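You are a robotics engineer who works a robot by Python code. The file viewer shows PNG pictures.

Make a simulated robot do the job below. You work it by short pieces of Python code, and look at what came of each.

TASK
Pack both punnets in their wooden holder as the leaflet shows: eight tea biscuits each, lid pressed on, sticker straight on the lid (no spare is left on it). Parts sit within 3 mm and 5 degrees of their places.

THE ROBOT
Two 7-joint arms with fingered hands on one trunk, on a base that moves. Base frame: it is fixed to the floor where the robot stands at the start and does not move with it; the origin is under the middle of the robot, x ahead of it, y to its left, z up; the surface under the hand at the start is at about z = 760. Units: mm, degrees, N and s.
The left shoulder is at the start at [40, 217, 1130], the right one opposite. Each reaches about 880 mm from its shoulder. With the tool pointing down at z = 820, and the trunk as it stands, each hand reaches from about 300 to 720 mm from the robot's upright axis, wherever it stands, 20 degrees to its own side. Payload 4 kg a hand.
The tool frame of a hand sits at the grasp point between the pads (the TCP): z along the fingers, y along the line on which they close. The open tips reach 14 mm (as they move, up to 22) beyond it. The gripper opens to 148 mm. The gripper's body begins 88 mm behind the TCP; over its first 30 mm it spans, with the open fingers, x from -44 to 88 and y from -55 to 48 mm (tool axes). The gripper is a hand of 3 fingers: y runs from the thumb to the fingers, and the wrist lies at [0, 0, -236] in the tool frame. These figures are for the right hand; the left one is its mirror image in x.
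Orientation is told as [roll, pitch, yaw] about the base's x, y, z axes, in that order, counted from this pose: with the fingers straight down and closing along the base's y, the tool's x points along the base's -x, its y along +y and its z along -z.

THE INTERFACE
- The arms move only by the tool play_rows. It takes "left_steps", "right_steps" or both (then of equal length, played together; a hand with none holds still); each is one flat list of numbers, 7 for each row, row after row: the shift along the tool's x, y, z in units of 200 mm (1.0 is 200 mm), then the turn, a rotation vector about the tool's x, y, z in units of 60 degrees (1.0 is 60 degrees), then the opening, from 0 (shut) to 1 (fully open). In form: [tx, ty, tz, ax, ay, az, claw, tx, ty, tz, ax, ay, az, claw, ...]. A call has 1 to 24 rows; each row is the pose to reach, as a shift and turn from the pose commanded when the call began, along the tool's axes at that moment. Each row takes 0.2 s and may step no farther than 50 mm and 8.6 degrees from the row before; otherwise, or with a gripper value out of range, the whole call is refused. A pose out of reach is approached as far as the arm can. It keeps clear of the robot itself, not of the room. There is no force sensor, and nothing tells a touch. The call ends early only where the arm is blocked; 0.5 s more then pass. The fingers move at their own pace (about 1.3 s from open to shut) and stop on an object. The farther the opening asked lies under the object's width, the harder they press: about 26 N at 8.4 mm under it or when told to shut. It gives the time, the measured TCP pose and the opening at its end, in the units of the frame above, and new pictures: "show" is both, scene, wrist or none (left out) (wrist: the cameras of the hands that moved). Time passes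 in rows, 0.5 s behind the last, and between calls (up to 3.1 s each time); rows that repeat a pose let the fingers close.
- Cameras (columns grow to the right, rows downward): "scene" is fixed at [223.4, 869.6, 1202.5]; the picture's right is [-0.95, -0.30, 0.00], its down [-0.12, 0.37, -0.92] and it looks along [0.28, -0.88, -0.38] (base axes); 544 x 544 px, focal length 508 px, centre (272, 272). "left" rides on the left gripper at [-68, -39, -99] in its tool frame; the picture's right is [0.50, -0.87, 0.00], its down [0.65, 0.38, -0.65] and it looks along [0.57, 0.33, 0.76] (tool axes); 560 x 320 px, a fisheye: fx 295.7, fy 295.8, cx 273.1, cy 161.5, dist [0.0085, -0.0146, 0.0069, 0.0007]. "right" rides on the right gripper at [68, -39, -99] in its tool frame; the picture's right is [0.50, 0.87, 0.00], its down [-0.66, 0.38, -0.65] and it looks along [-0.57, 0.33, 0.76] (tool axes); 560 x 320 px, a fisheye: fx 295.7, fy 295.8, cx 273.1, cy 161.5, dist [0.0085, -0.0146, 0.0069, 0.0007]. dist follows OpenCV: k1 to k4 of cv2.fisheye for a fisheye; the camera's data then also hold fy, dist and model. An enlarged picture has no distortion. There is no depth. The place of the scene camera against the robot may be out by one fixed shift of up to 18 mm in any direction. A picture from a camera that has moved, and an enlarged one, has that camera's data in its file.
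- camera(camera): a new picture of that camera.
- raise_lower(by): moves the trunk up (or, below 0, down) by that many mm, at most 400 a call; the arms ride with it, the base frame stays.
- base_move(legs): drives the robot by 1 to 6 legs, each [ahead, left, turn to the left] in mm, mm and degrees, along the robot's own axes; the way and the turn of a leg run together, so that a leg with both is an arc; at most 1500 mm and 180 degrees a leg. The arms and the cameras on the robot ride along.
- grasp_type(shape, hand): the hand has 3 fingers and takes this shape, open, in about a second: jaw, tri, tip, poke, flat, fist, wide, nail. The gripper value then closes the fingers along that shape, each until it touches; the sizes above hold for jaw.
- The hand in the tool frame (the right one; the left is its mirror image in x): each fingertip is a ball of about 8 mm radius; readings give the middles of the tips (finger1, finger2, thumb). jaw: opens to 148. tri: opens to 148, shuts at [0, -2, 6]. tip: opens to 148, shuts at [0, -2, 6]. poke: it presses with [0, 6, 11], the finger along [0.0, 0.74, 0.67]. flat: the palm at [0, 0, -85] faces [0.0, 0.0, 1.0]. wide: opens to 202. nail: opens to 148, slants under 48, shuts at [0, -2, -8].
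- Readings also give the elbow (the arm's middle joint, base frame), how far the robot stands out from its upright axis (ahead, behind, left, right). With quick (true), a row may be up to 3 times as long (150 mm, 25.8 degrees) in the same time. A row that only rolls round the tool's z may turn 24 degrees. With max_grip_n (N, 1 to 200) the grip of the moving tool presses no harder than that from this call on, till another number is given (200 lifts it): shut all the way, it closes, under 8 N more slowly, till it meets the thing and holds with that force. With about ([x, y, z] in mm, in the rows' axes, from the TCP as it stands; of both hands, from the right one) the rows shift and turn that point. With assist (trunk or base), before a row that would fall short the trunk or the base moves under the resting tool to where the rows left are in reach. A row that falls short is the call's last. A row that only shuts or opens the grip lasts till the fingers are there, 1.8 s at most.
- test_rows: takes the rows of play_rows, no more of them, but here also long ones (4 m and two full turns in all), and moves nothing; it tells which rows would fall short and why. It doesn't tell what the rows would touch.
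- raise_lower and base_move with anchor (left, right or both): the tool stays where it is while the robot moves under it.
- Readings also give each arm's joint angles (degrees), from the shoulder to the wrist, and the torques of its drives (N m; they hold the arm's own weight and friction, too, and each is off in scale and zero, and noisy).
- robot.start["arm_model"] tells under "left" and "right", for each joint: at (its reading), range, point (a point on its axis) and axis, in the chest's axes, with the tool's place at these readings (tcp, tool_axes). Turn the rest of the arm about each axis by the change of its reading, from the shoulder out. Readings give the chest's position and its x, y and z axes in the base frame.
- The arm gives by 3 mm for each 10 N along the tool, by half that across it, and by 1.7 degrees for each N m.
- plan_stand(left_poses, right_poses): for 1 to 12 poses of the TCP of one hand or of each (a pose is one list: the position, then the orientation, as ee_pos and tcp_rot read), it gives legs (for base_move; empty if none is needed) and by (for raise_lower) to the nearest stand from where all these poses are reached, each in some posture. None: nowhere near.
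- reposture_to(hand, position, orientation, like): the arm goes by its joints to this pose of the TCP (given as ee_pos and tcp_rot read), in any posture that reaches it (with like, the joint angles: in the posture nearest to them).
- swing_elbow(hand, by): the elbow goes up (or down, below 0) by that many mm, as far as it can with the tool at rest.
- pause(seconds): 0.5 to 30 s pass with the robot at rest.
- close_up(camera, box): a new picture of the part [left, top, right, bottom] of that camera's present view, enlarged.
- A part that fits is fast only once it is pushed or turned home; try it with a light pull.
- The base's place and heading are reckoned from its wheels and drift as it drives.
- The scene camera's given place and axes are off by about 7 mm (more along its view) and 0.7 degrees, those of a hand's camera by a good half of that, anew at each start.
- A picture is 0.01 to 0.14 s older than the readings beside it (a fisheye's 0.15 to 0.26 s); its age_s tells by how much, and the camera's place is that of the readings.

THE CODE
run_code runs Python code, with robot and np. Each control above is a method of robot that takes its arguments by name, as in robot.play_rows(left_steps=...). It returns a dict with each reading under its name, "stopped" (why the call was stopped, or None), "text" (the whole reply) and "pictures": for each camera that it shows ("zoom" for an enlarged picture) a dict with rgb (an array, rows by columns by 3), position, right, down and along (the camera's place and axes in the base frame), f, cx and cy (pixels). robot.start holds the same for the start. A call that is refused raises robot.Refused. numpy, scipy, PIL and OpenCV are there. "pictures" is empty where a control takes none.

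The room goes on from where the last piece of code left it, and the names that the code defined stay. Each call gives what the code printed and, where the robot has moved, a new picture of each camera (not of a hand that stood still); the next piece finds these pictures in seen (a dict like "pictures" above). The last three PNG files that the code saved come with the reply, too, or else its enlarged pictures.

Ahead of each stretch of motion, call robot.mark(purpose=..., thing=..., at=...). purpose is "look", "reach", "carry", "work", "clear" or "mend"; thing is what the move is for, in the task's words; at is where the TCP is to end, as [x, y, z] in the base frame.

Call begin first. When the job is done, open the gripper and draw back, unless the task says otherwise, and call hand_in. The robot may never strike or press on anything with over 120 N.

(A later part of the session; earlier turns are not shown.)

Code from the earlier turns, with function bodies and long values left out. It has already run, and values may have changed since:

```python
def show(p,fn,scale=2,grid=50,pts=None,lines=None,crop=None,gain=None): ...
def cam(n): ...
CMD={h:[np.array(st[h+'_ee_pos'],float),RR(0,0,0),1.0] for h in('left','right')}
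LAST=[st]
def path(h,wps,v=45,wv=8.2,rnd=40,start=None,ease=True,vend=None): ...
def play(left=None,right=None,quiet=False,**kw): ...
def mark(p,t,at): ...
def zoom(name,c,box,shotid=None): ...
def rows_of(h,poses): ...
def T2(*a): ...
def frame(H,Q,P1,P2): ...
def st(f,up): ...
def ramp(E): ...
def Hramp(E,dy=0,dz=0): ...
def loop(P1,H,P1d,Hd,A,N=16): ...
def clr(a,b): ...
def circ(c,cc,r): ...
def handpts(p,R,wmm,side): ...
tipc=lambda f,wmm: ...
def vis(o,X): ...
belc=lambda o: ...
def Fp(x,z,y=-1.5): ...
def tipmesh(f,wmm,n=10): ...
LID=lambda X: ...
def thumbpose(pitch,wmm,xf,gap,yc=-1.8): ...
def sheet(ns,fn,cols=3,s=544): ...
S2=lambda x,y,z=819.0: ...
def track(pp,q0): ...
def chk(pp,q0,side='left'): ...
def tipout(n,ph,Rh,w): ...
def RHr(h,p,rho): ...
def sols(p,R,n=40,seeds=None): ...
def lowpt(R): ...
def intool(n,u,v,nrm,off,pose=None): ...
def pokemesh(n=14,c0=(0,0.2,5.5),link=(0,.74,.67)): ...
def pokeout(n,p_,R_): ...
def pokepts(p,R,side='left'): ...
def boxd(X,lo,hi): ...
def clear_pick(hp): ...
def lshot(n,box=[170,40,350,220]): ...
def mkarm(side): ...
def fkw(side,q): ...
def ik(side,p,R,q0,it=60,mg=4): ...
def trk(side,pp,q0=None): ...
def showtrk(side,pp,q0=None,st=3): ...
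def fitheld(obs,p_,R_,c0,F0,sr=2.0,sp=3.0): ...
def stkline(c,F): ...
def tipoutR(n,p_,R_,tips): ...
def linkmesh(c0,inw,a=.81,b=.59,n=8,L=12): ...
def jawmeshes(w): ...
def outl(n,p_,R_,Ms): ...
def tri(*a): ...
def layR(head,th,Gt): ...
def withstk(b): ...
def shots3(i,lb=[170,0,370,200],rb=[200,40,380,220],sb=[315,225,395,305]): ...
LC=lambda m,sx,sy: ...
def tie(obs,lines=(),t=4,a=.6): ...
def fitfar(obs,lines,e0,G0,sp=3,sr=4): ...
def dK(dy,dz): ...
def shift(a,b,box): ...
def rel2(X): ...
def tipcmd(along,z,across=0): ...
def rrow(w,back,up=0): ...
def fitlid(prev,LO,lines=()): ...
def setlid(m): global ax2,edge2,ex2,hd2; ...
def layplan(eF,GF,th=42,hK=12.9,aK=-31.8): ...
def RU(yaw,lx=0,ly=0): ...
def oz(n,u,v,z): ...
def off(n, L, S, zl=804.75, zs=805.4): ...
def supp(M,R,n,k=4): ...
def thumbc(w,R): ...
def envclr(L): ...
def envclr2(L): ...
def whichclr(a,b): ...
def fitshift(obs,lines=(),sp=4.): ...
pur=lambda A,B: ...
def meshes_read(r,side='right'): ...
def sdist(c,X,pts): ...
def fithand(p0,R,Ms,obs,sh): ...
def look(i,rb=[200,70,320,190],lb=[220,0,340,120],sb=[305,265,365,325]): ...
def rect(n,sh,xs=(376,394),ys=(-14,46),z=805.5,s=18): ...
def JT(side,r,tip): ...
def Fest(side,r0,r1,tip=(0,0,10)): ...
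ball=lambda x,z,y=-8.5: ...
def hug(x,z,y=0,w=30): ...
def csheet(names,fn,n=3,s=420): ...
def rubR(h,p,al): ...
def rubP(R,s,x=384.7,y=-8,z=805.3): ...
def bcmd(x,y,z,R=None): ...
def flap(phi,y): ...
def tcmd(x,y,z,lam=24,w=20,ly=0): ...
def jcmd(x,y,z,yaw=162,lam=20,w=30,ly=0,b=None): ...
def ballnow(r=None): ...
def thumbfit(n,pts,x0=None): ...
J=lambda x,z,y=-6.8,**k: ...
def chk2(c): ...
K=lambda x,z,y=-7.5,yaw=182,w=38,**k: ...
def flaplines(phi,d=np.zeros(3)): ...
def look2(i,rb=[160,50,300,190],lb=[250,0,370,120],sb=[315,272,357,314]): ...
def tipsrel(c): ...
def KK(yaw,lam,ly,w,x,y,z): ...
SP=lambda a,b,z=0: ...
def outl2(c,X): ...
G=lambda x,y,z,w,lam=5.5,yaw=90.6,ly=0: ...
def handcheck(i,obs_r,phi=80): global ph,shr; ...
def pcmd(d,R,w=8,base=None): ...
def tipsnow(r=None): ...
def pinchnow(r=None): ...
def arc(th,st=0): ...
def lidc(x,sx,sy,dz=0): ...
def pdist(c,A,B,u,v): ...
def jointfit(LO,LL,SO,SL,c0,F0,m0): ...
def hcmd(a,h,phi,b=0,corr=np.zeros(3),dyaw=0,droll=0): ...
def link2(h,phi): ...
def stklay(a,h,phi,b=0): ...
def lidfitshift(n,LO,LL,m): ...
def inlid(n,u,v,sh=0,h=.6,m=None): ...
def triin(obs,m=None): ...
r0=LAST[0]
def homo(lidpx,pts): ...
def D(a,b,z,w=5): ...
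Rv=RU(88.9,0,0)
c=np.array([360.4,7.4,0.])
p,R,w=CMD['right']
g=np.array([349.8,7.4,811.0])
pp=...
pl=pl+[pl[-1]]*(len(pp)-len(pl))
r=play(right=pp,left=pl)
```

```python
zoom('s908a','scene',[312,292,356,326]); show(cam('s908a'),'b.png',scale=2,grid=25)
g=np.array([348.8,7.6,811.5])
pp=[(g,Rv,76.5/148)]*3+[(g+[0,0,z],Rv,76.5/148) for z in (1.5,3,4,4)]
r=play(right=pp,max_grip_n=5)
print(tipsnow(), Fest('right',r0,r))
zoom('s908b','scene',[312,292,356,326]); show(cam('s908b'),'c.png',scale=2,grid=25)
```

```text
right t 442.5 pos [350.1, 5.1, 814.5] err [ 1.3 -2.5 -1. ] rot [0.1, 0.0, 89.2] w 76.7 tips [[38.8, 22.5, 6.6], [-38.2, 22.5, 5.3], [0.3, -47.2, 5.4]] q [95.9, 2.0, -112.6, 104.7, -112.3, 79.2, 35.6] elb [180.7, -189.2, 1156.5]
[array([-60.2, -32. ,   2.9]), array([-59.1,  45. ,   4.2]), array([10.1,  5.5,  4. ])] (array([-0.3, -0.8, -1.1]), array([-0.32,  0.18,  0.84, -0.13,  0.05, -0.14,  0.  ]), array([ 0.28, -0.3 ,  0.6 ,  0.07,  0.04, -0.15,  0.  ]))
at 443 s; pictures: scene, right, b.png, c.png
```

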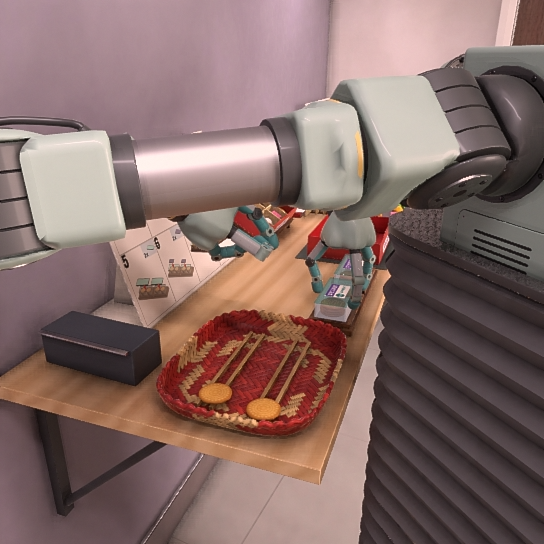

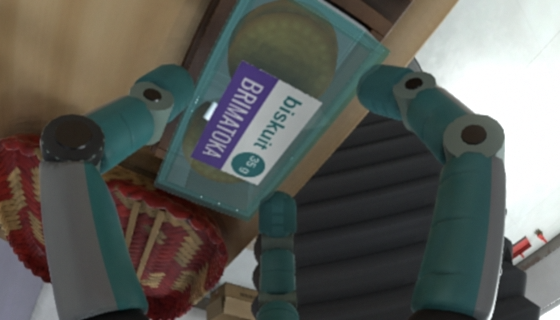

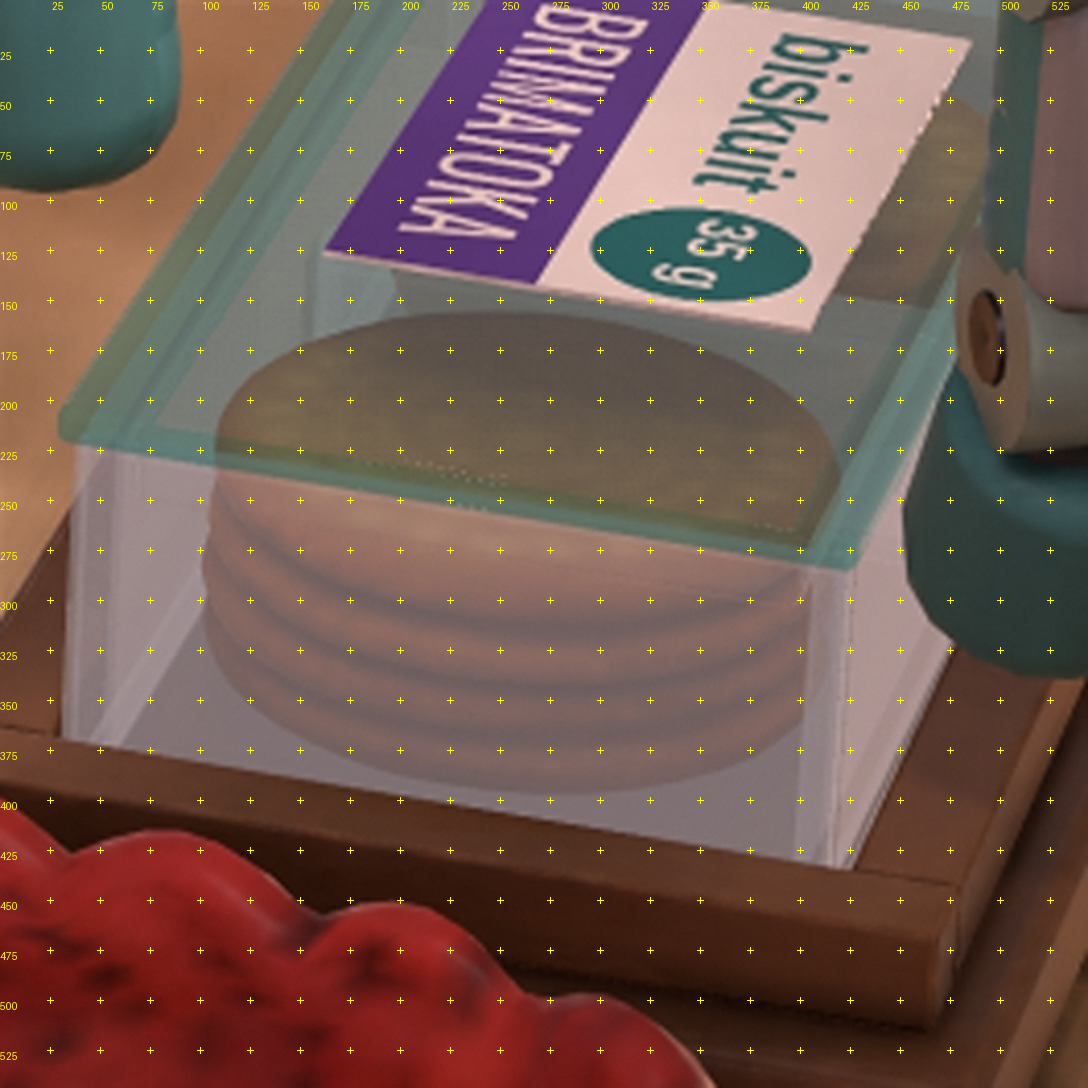

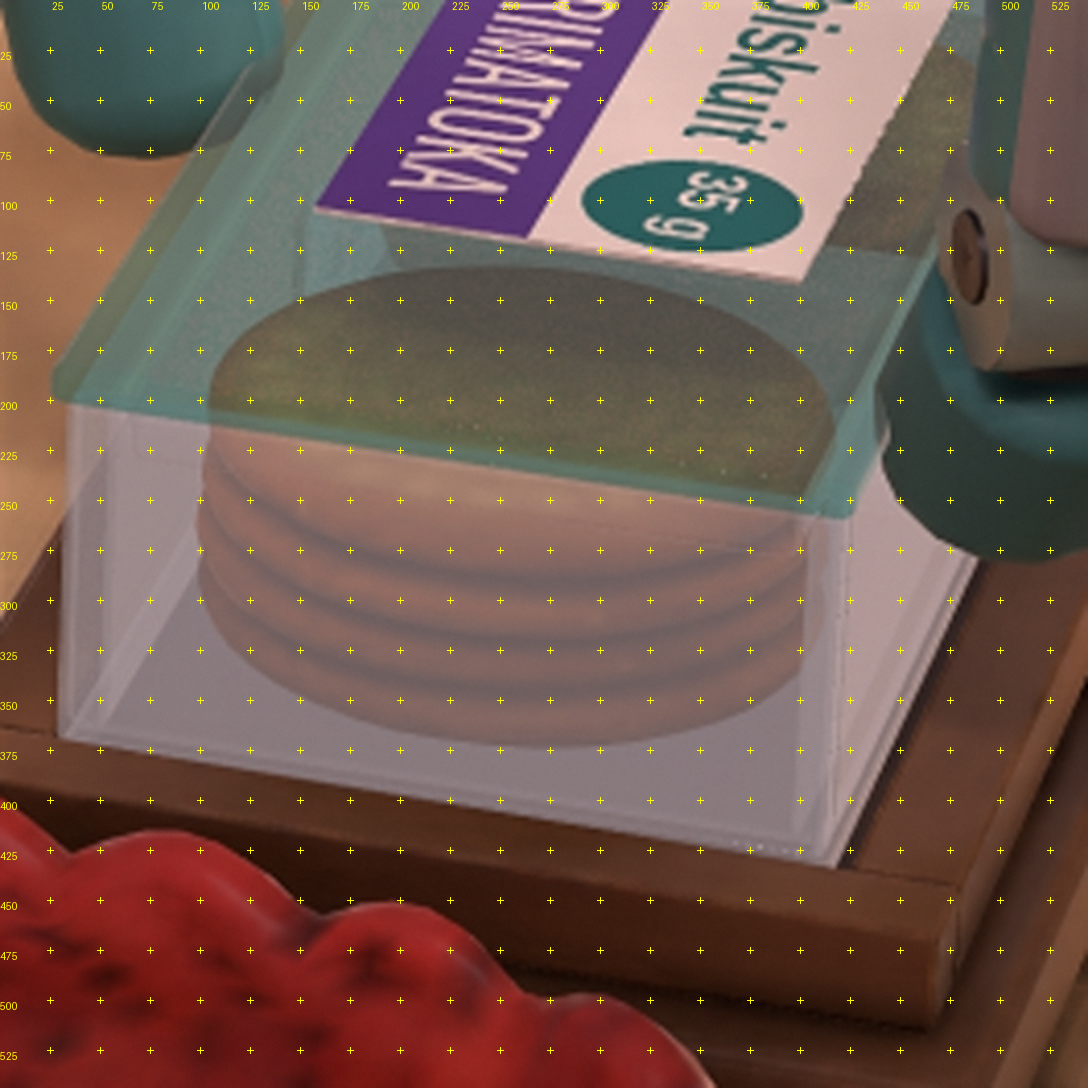

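```python
mark('carry','first punnet back down into its pocket',g)
pp=[(g+[-.2,0,2],Rv,76.5/148),(g+[-.4,0,0],Rv,76.5/148),(g+[-.4,0,-1.2],Rv,76.5/148),(g+[-.4,0,-1.2],Rv,76.5/148)]
r=play(right=pp)
print(tipsnow(), Fest('right',r0,r))
zoom('s908c','scene',[312,292,356,326]); show(cam('s908c'),'c.png',scale=2,grid=25)
```

```text
right t 444.0 pos [347.4, 5.7, 810.9] err [-1.  -1.9  0.6] rot [0.1, 0.0, 89.2] w 77.5 tips [[39.4, 24.7, 6.6], [-38.2, 22.5, 5.3], [-0.3, -48.2, 6.0]] q [95.5, 2.0, -112.9, 104.6, -112.7, 78.8, 35.8] elb [179.6, -192.7, 1151.2]
[array([-65.1, -32. ,  -0.7]), array([-61.8,  45.6,   0.6]), array([ 8.4,  6.7, -0.2])] (array([-0.2, -0.5,  0.2]), array([-0.59,  0.11,  0.33,  0.68, -0.05, -0.07,  0.01]), array([-0.14, -0.21,  0.12,  0.06,  0.03, -0.09,  0.  ]))
at 444 s; pictures: scene, right, c.png
```

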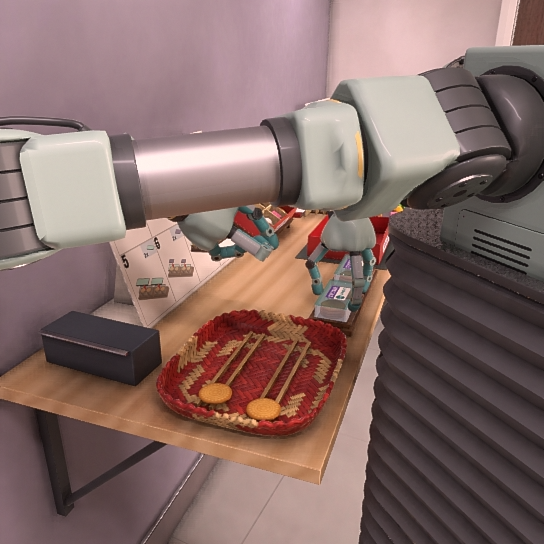

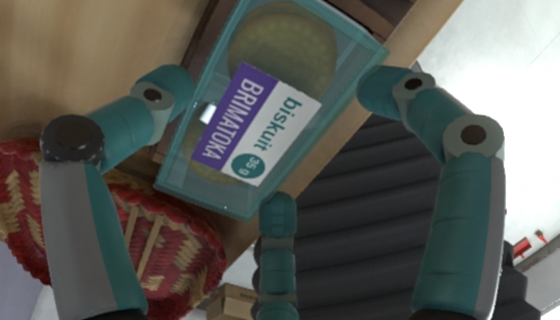

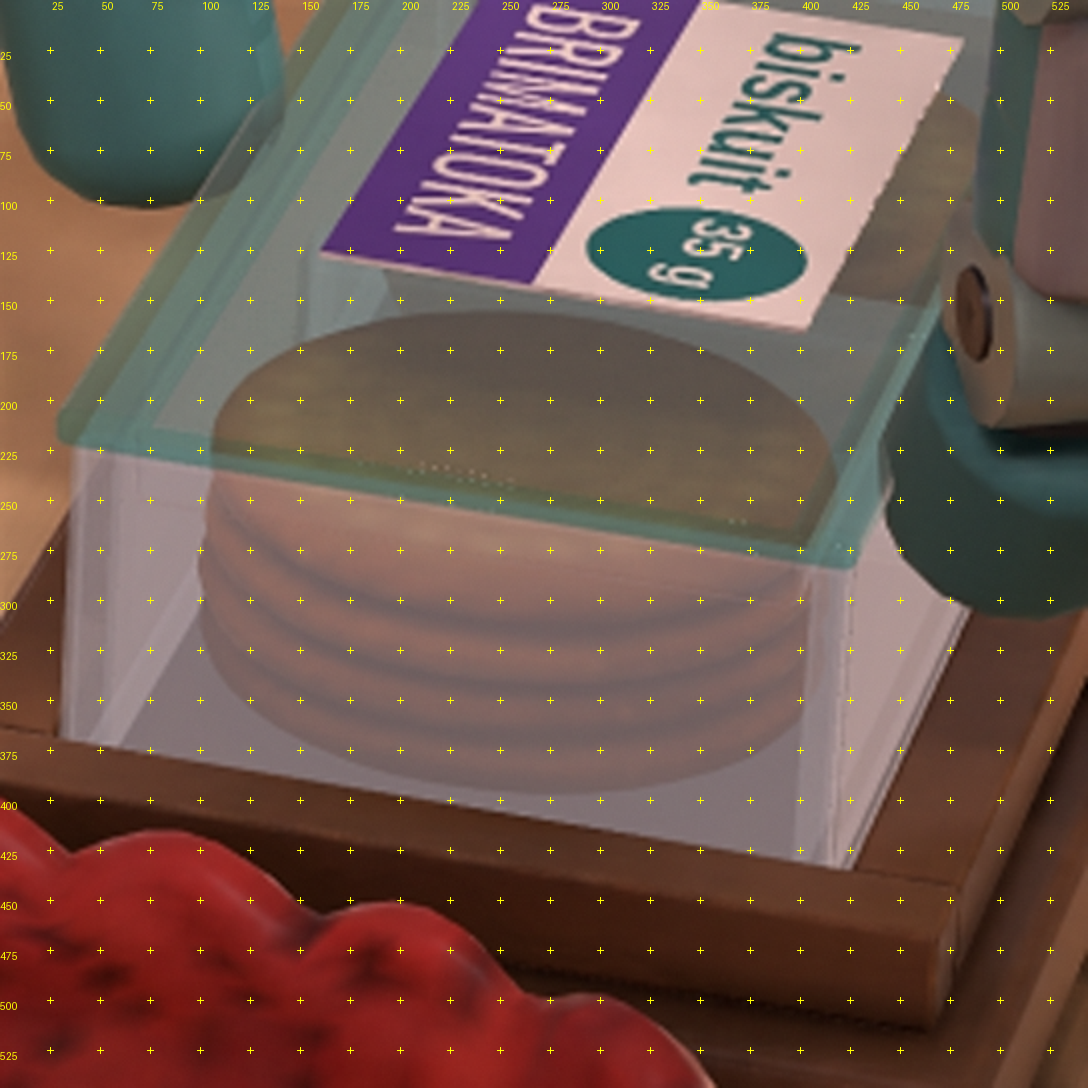

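```python
p=CMD['right'][0].copy()
end=np.array([400,-150,925.])
pp=[(p,Rv,96/148),(p+[0,0,3],Rv,98/148),(p+[0,0,14],Rv,100/148)]
pp+=path('right',[(p+[4,-8,70],None,115),(end,None,140)],v=42,start=pp[-1])
print(len(pp)); print(robot.test_rows(right_steps=rows_of('right',pp))['text'])
mark('clear','first punnet',end)
r=play(right=pp,max_grip_n=5)
```

```text
10
every row is in reach
right fingertips at the last pose, as now bent (base frame): [[374.0, -192.0, 919.0], [377.0, -113.0, 918.0], [447.0, -153.0, 919.0]]
right t 447.3 pos [399.7, -153.6, 923.5] err [-0.3 -3.6 -1.5] rot [0.3, -0.1, 89.1] w 140.7 tips [[68.8, 39.5, 6.2], [-68.4, 39.6, 6.2], [0.1, -77.2, 5.7]] q [106.2, 10.9, -111.5, 82.0, -97.3, 89.1, -4.1] elb [132.4, -224.0, 1219.9]
at 447 s; pictures: scene, right
```

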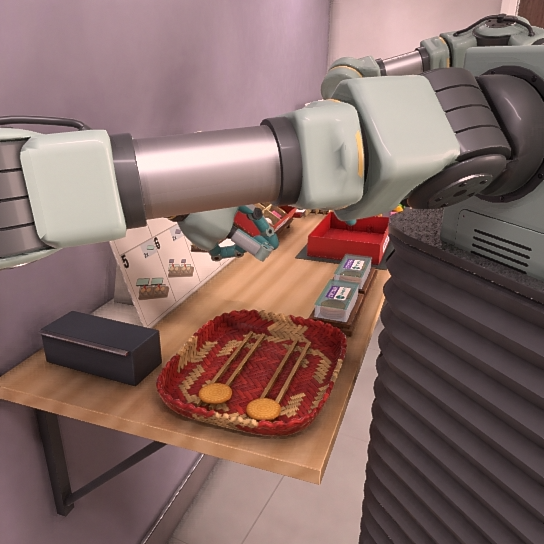

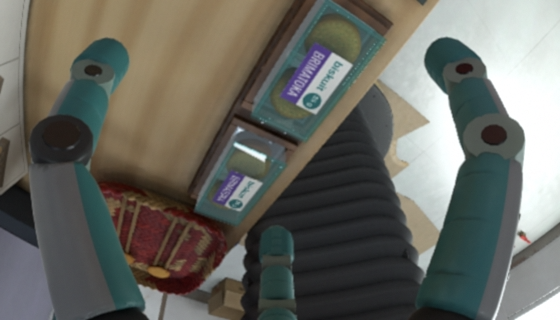

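```python
zoom('s910','scene',[305,248,380,323]); show(cam('s910'),'a.png',scale=2,grid=50)
zoom('r910','right',[240,0,400,160]); show(cam('r910'),'b.png',scale=2,grid=50)
zoom('r911','right',[185,115,305,235]); show(cam('r911'),'c.png',scale=2,grid=50)
```

```text
at 447 s; pictures: a.png, b.png, c.png
```

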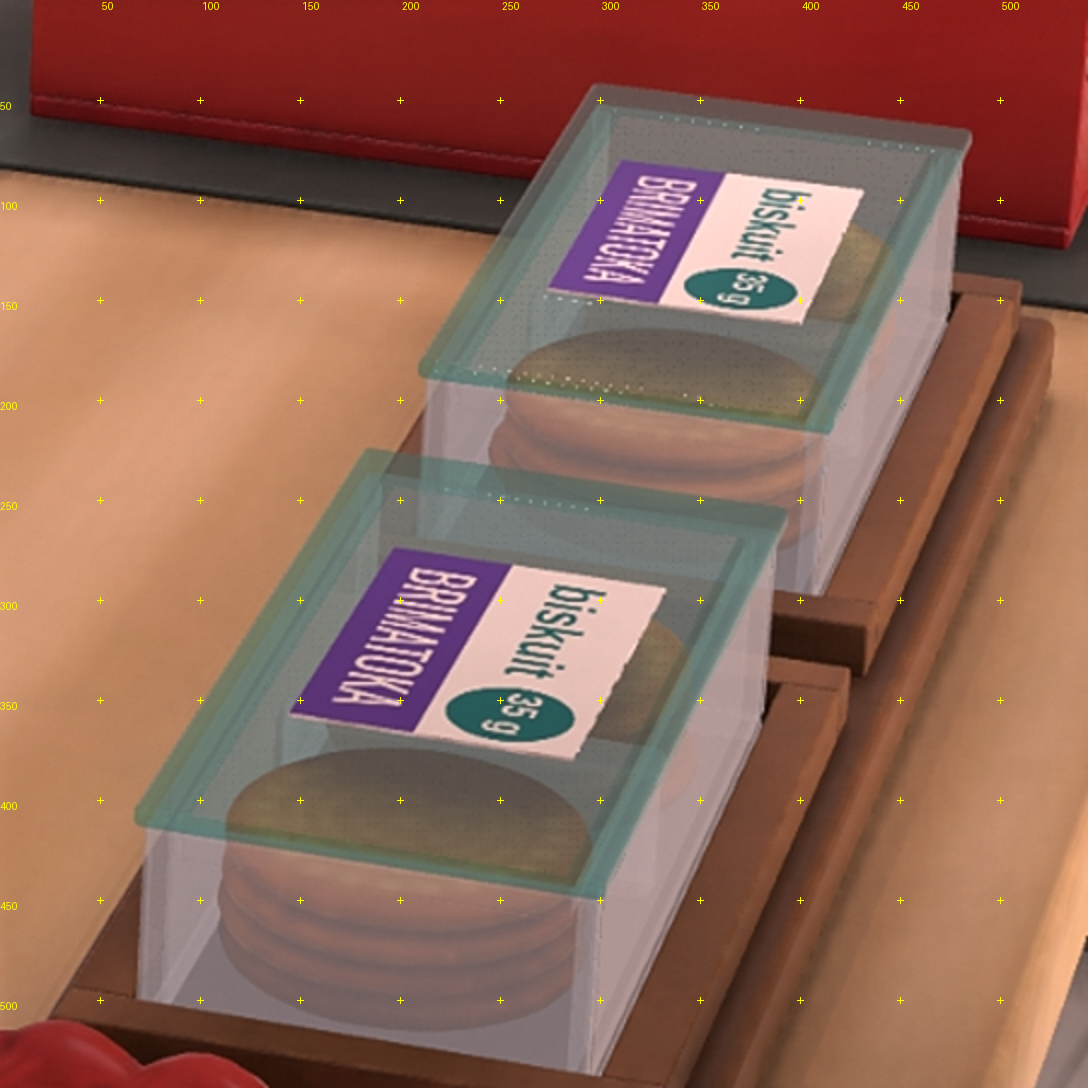

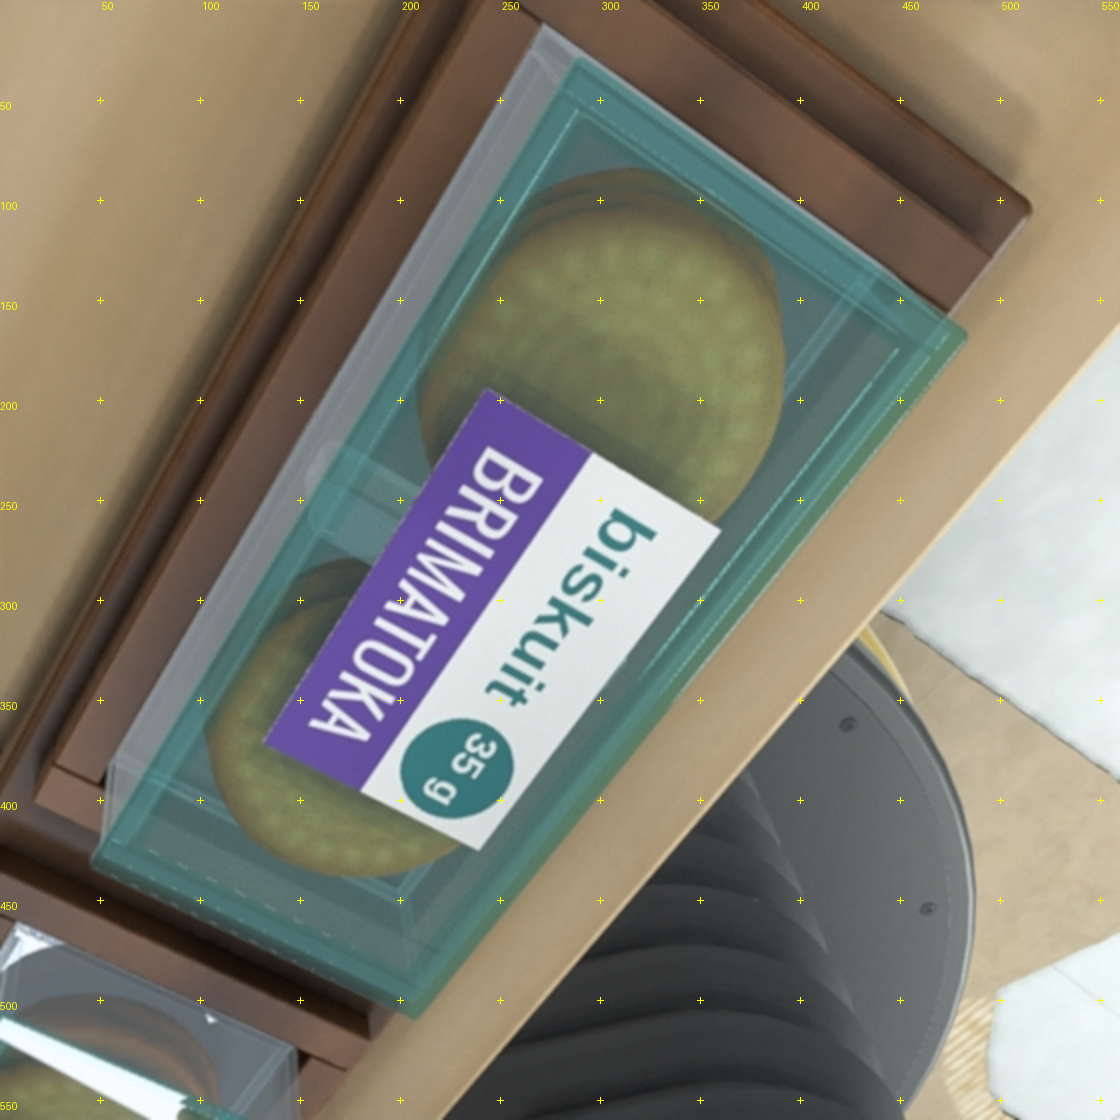

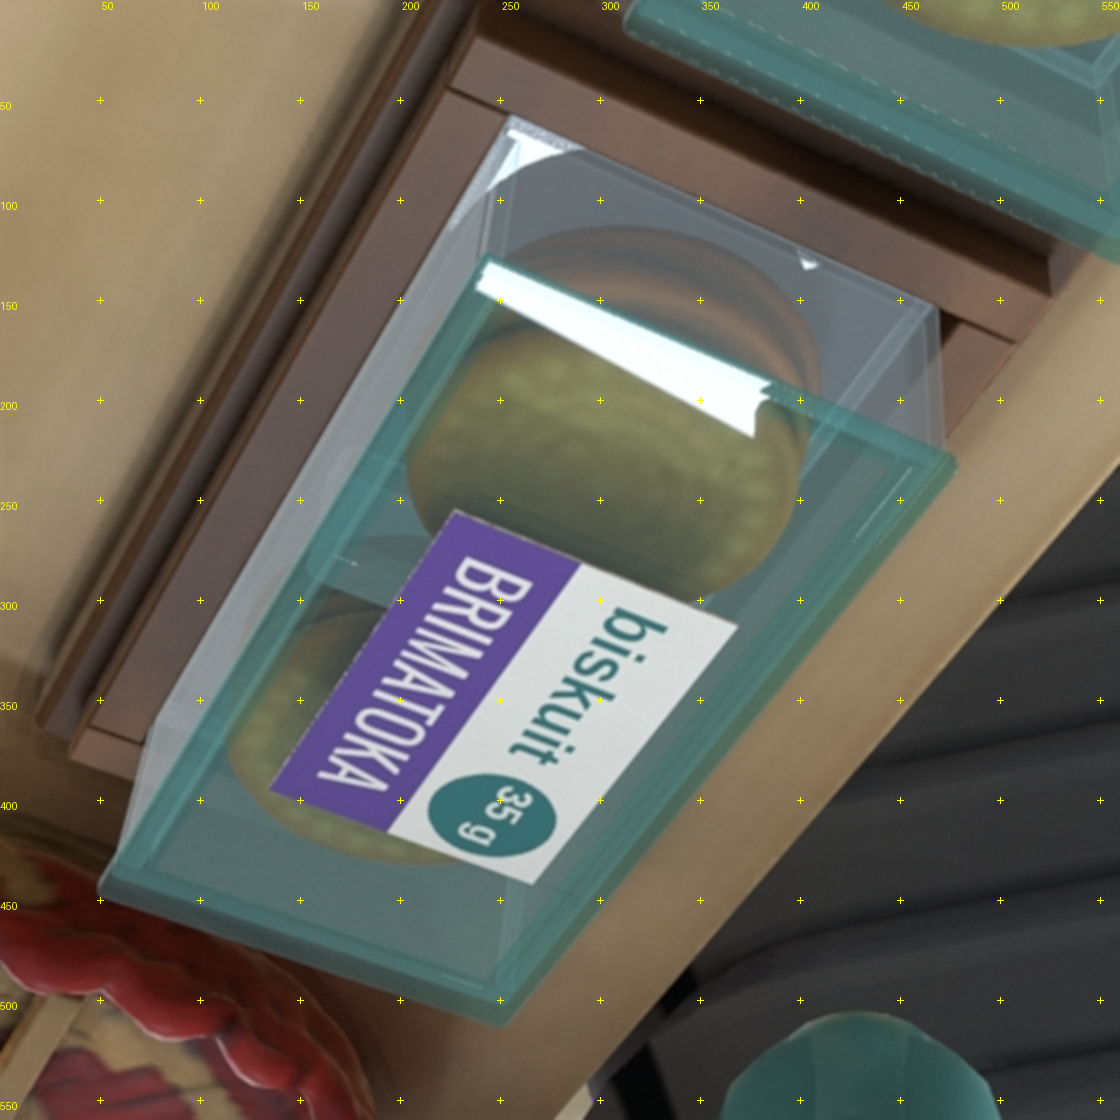

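```python
def rep_(name,lid,st):
    q=homo(lid,st); c_=q.mean(0); v=(q[0]-q[3])+(q[1]-q[2]); print(name,q.tolist(),'centre',c_.round(1),'angle',round(float(np.degrees(np.arctan2(-v[0],v[1]))),1))
# order: (+,+),(-,+),(-,-),(+,-)
rep_('s lid1',[(135,812),(604,885),(790,510),(366,448)],[(290,711),(574,756),(667,589),(394,548)])
rep_('s lid2',[(419,365),(833,421),(971,130),(594,83)],[(548,287),(803,321),(865,190),(620,160)])
rep_('r lid2',[(90,860),(416,1020),(969,334),(581,60)],[(263,742),(479,850),(721,531),(487,388)])
rep_('r lid1',[(97,890),(504,1029),(958,467),(486,262)],[(269,790),(533,884),(738,627),(455,512)])
zoom('s912','scene',[60,150,400,490]); show(cam('s912'),'a.png',scale=2,grid=0)
```

```text
s lid1 [[18.0, 24.600000381469727], [-17.600000381469727, 25.0], [-18.299999237060547, -27.899999618530273], [17.399999618530273, -28.0]] centre [-0.1 -1.6] angle -0.7
s lid2 [[17.799999237060547, 24.5], [-18.200000762939453, 24.600000381469727], [-17.700000762939453, -28.5], [18.200000762939453, -28.0]] centre [ 0.  -1.9] angle 0.5
r lid2 [[16.399999618530273, 29.5], [-19.200000762939453, 28.600000381469727], [-18.700000762939453, -25.399999618530273], [17.200000762939453, -25.0]] centre [-1.1  1.9] angle 0.7
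r lid1 [[16.799999237060547, 29.600000381469727], [-18.799999237060547, 29.399999618530273], [-19.399999618530273, -24.299999237060547], [16.5, -24.5]] centre [-1.2  2.6] angle -0.5
at 447 s; pictures: a.png
```

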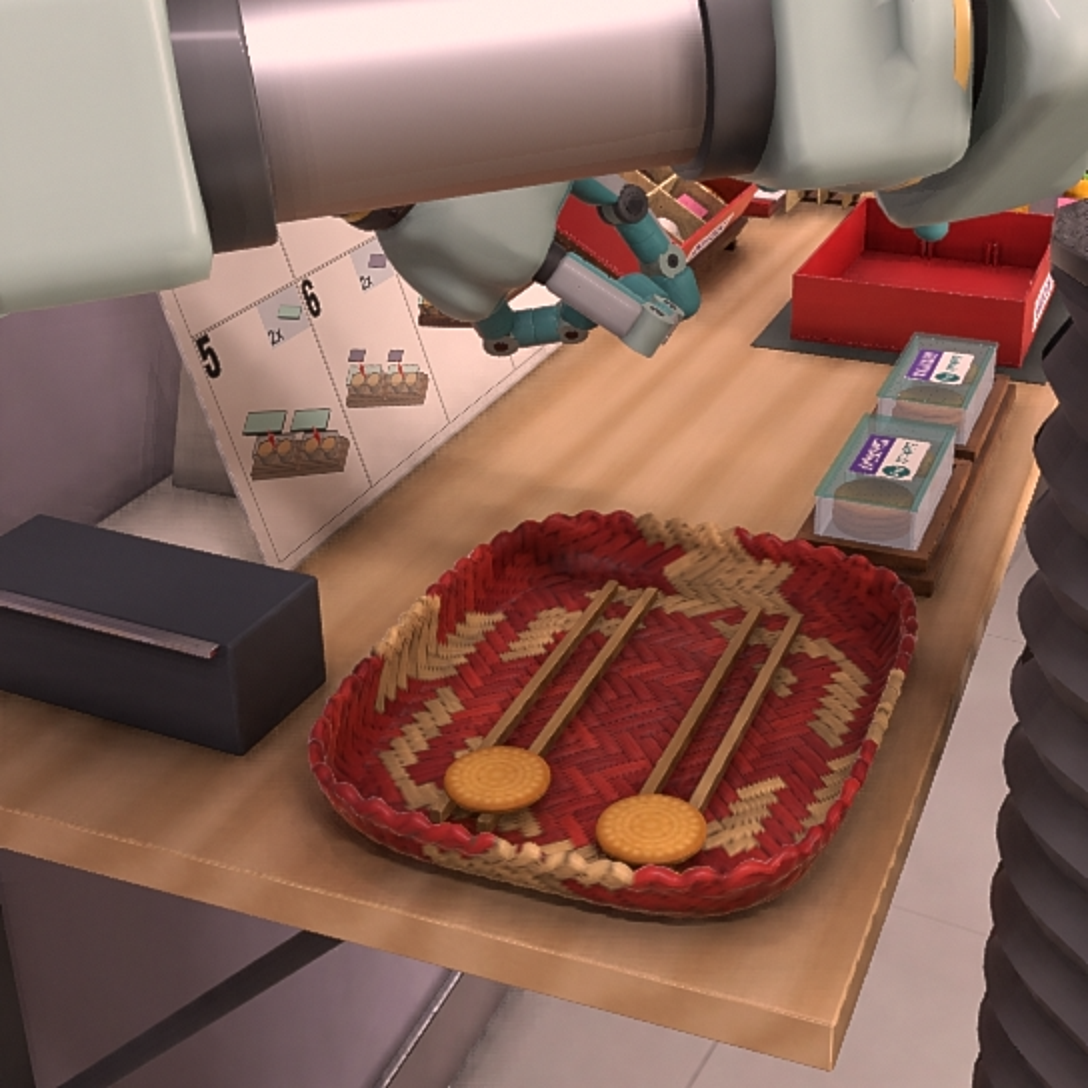

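```python
mark('clear','hands clear of the packed punnets',CMD['left'][0])
r=robot.grasp_type(shape='jaw',hand='left'); LAST[0]=r; CMD['left'][2]=1.0
print(r['stopped'],r['left_width'],r['right_width'],r['left_ee_pos'],r['right_ee_pos'])
zoom('s913','scene',[305,248,380,323]); show(cam('s913'),'a.png',scale=2,grid=0)
```

```text
None 145.9 141.3 [439.4, 170.4, 946.4] [399.8, -153.3, 923.2]
at 448 s; pictures: scene, left, a.png
```

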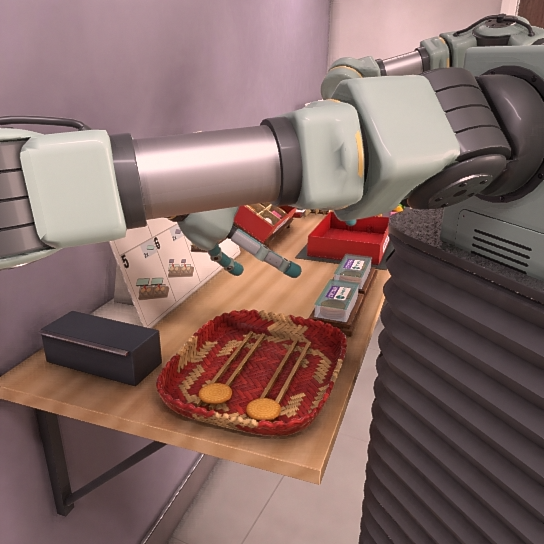

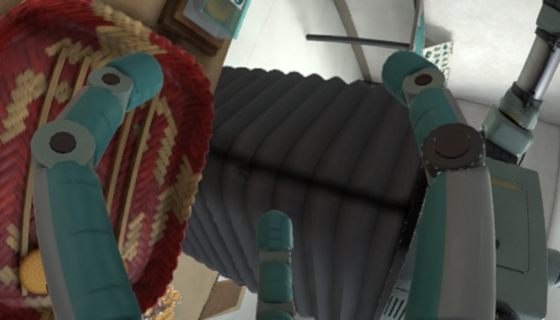

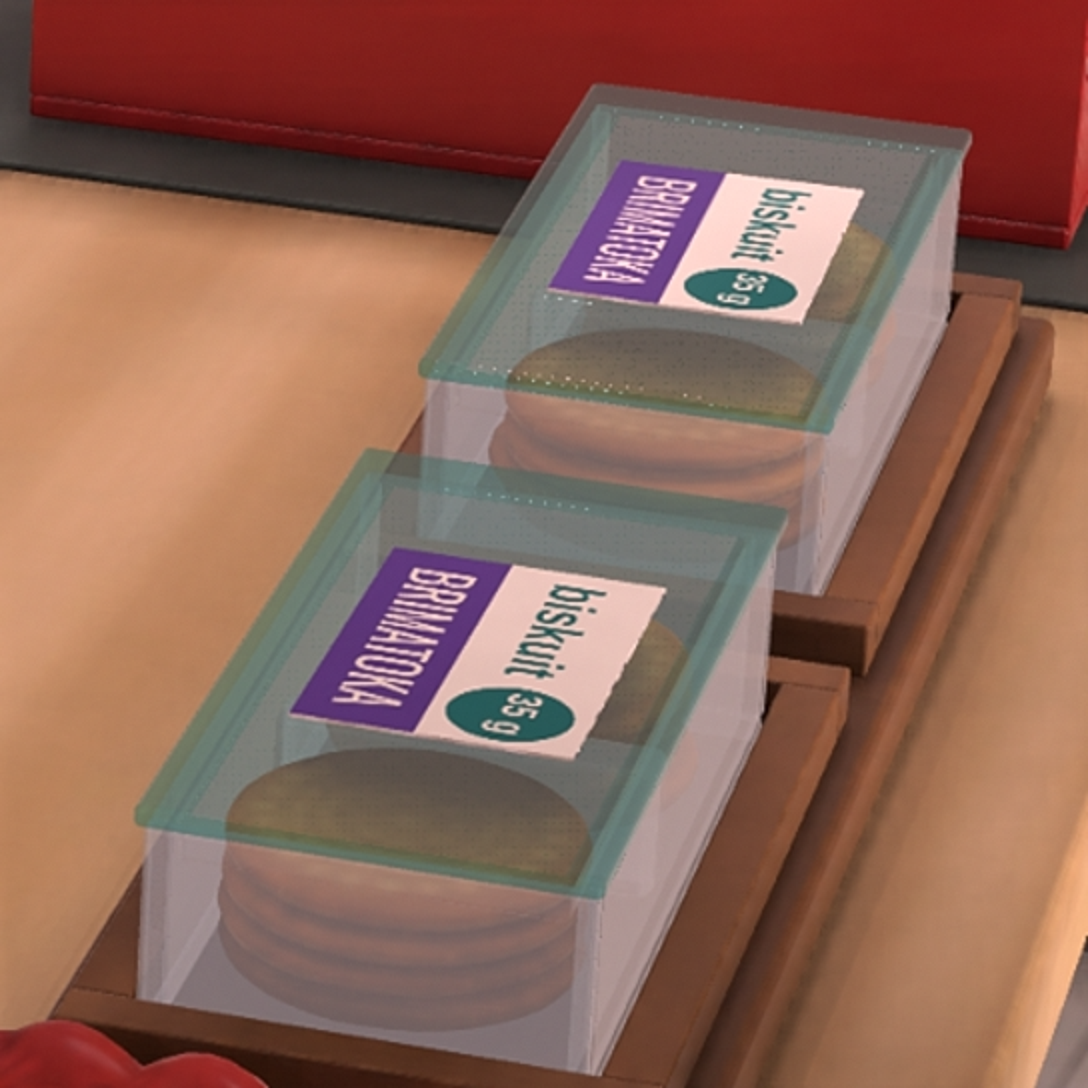

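Request:
hand_in()

```text
Handed in.
```

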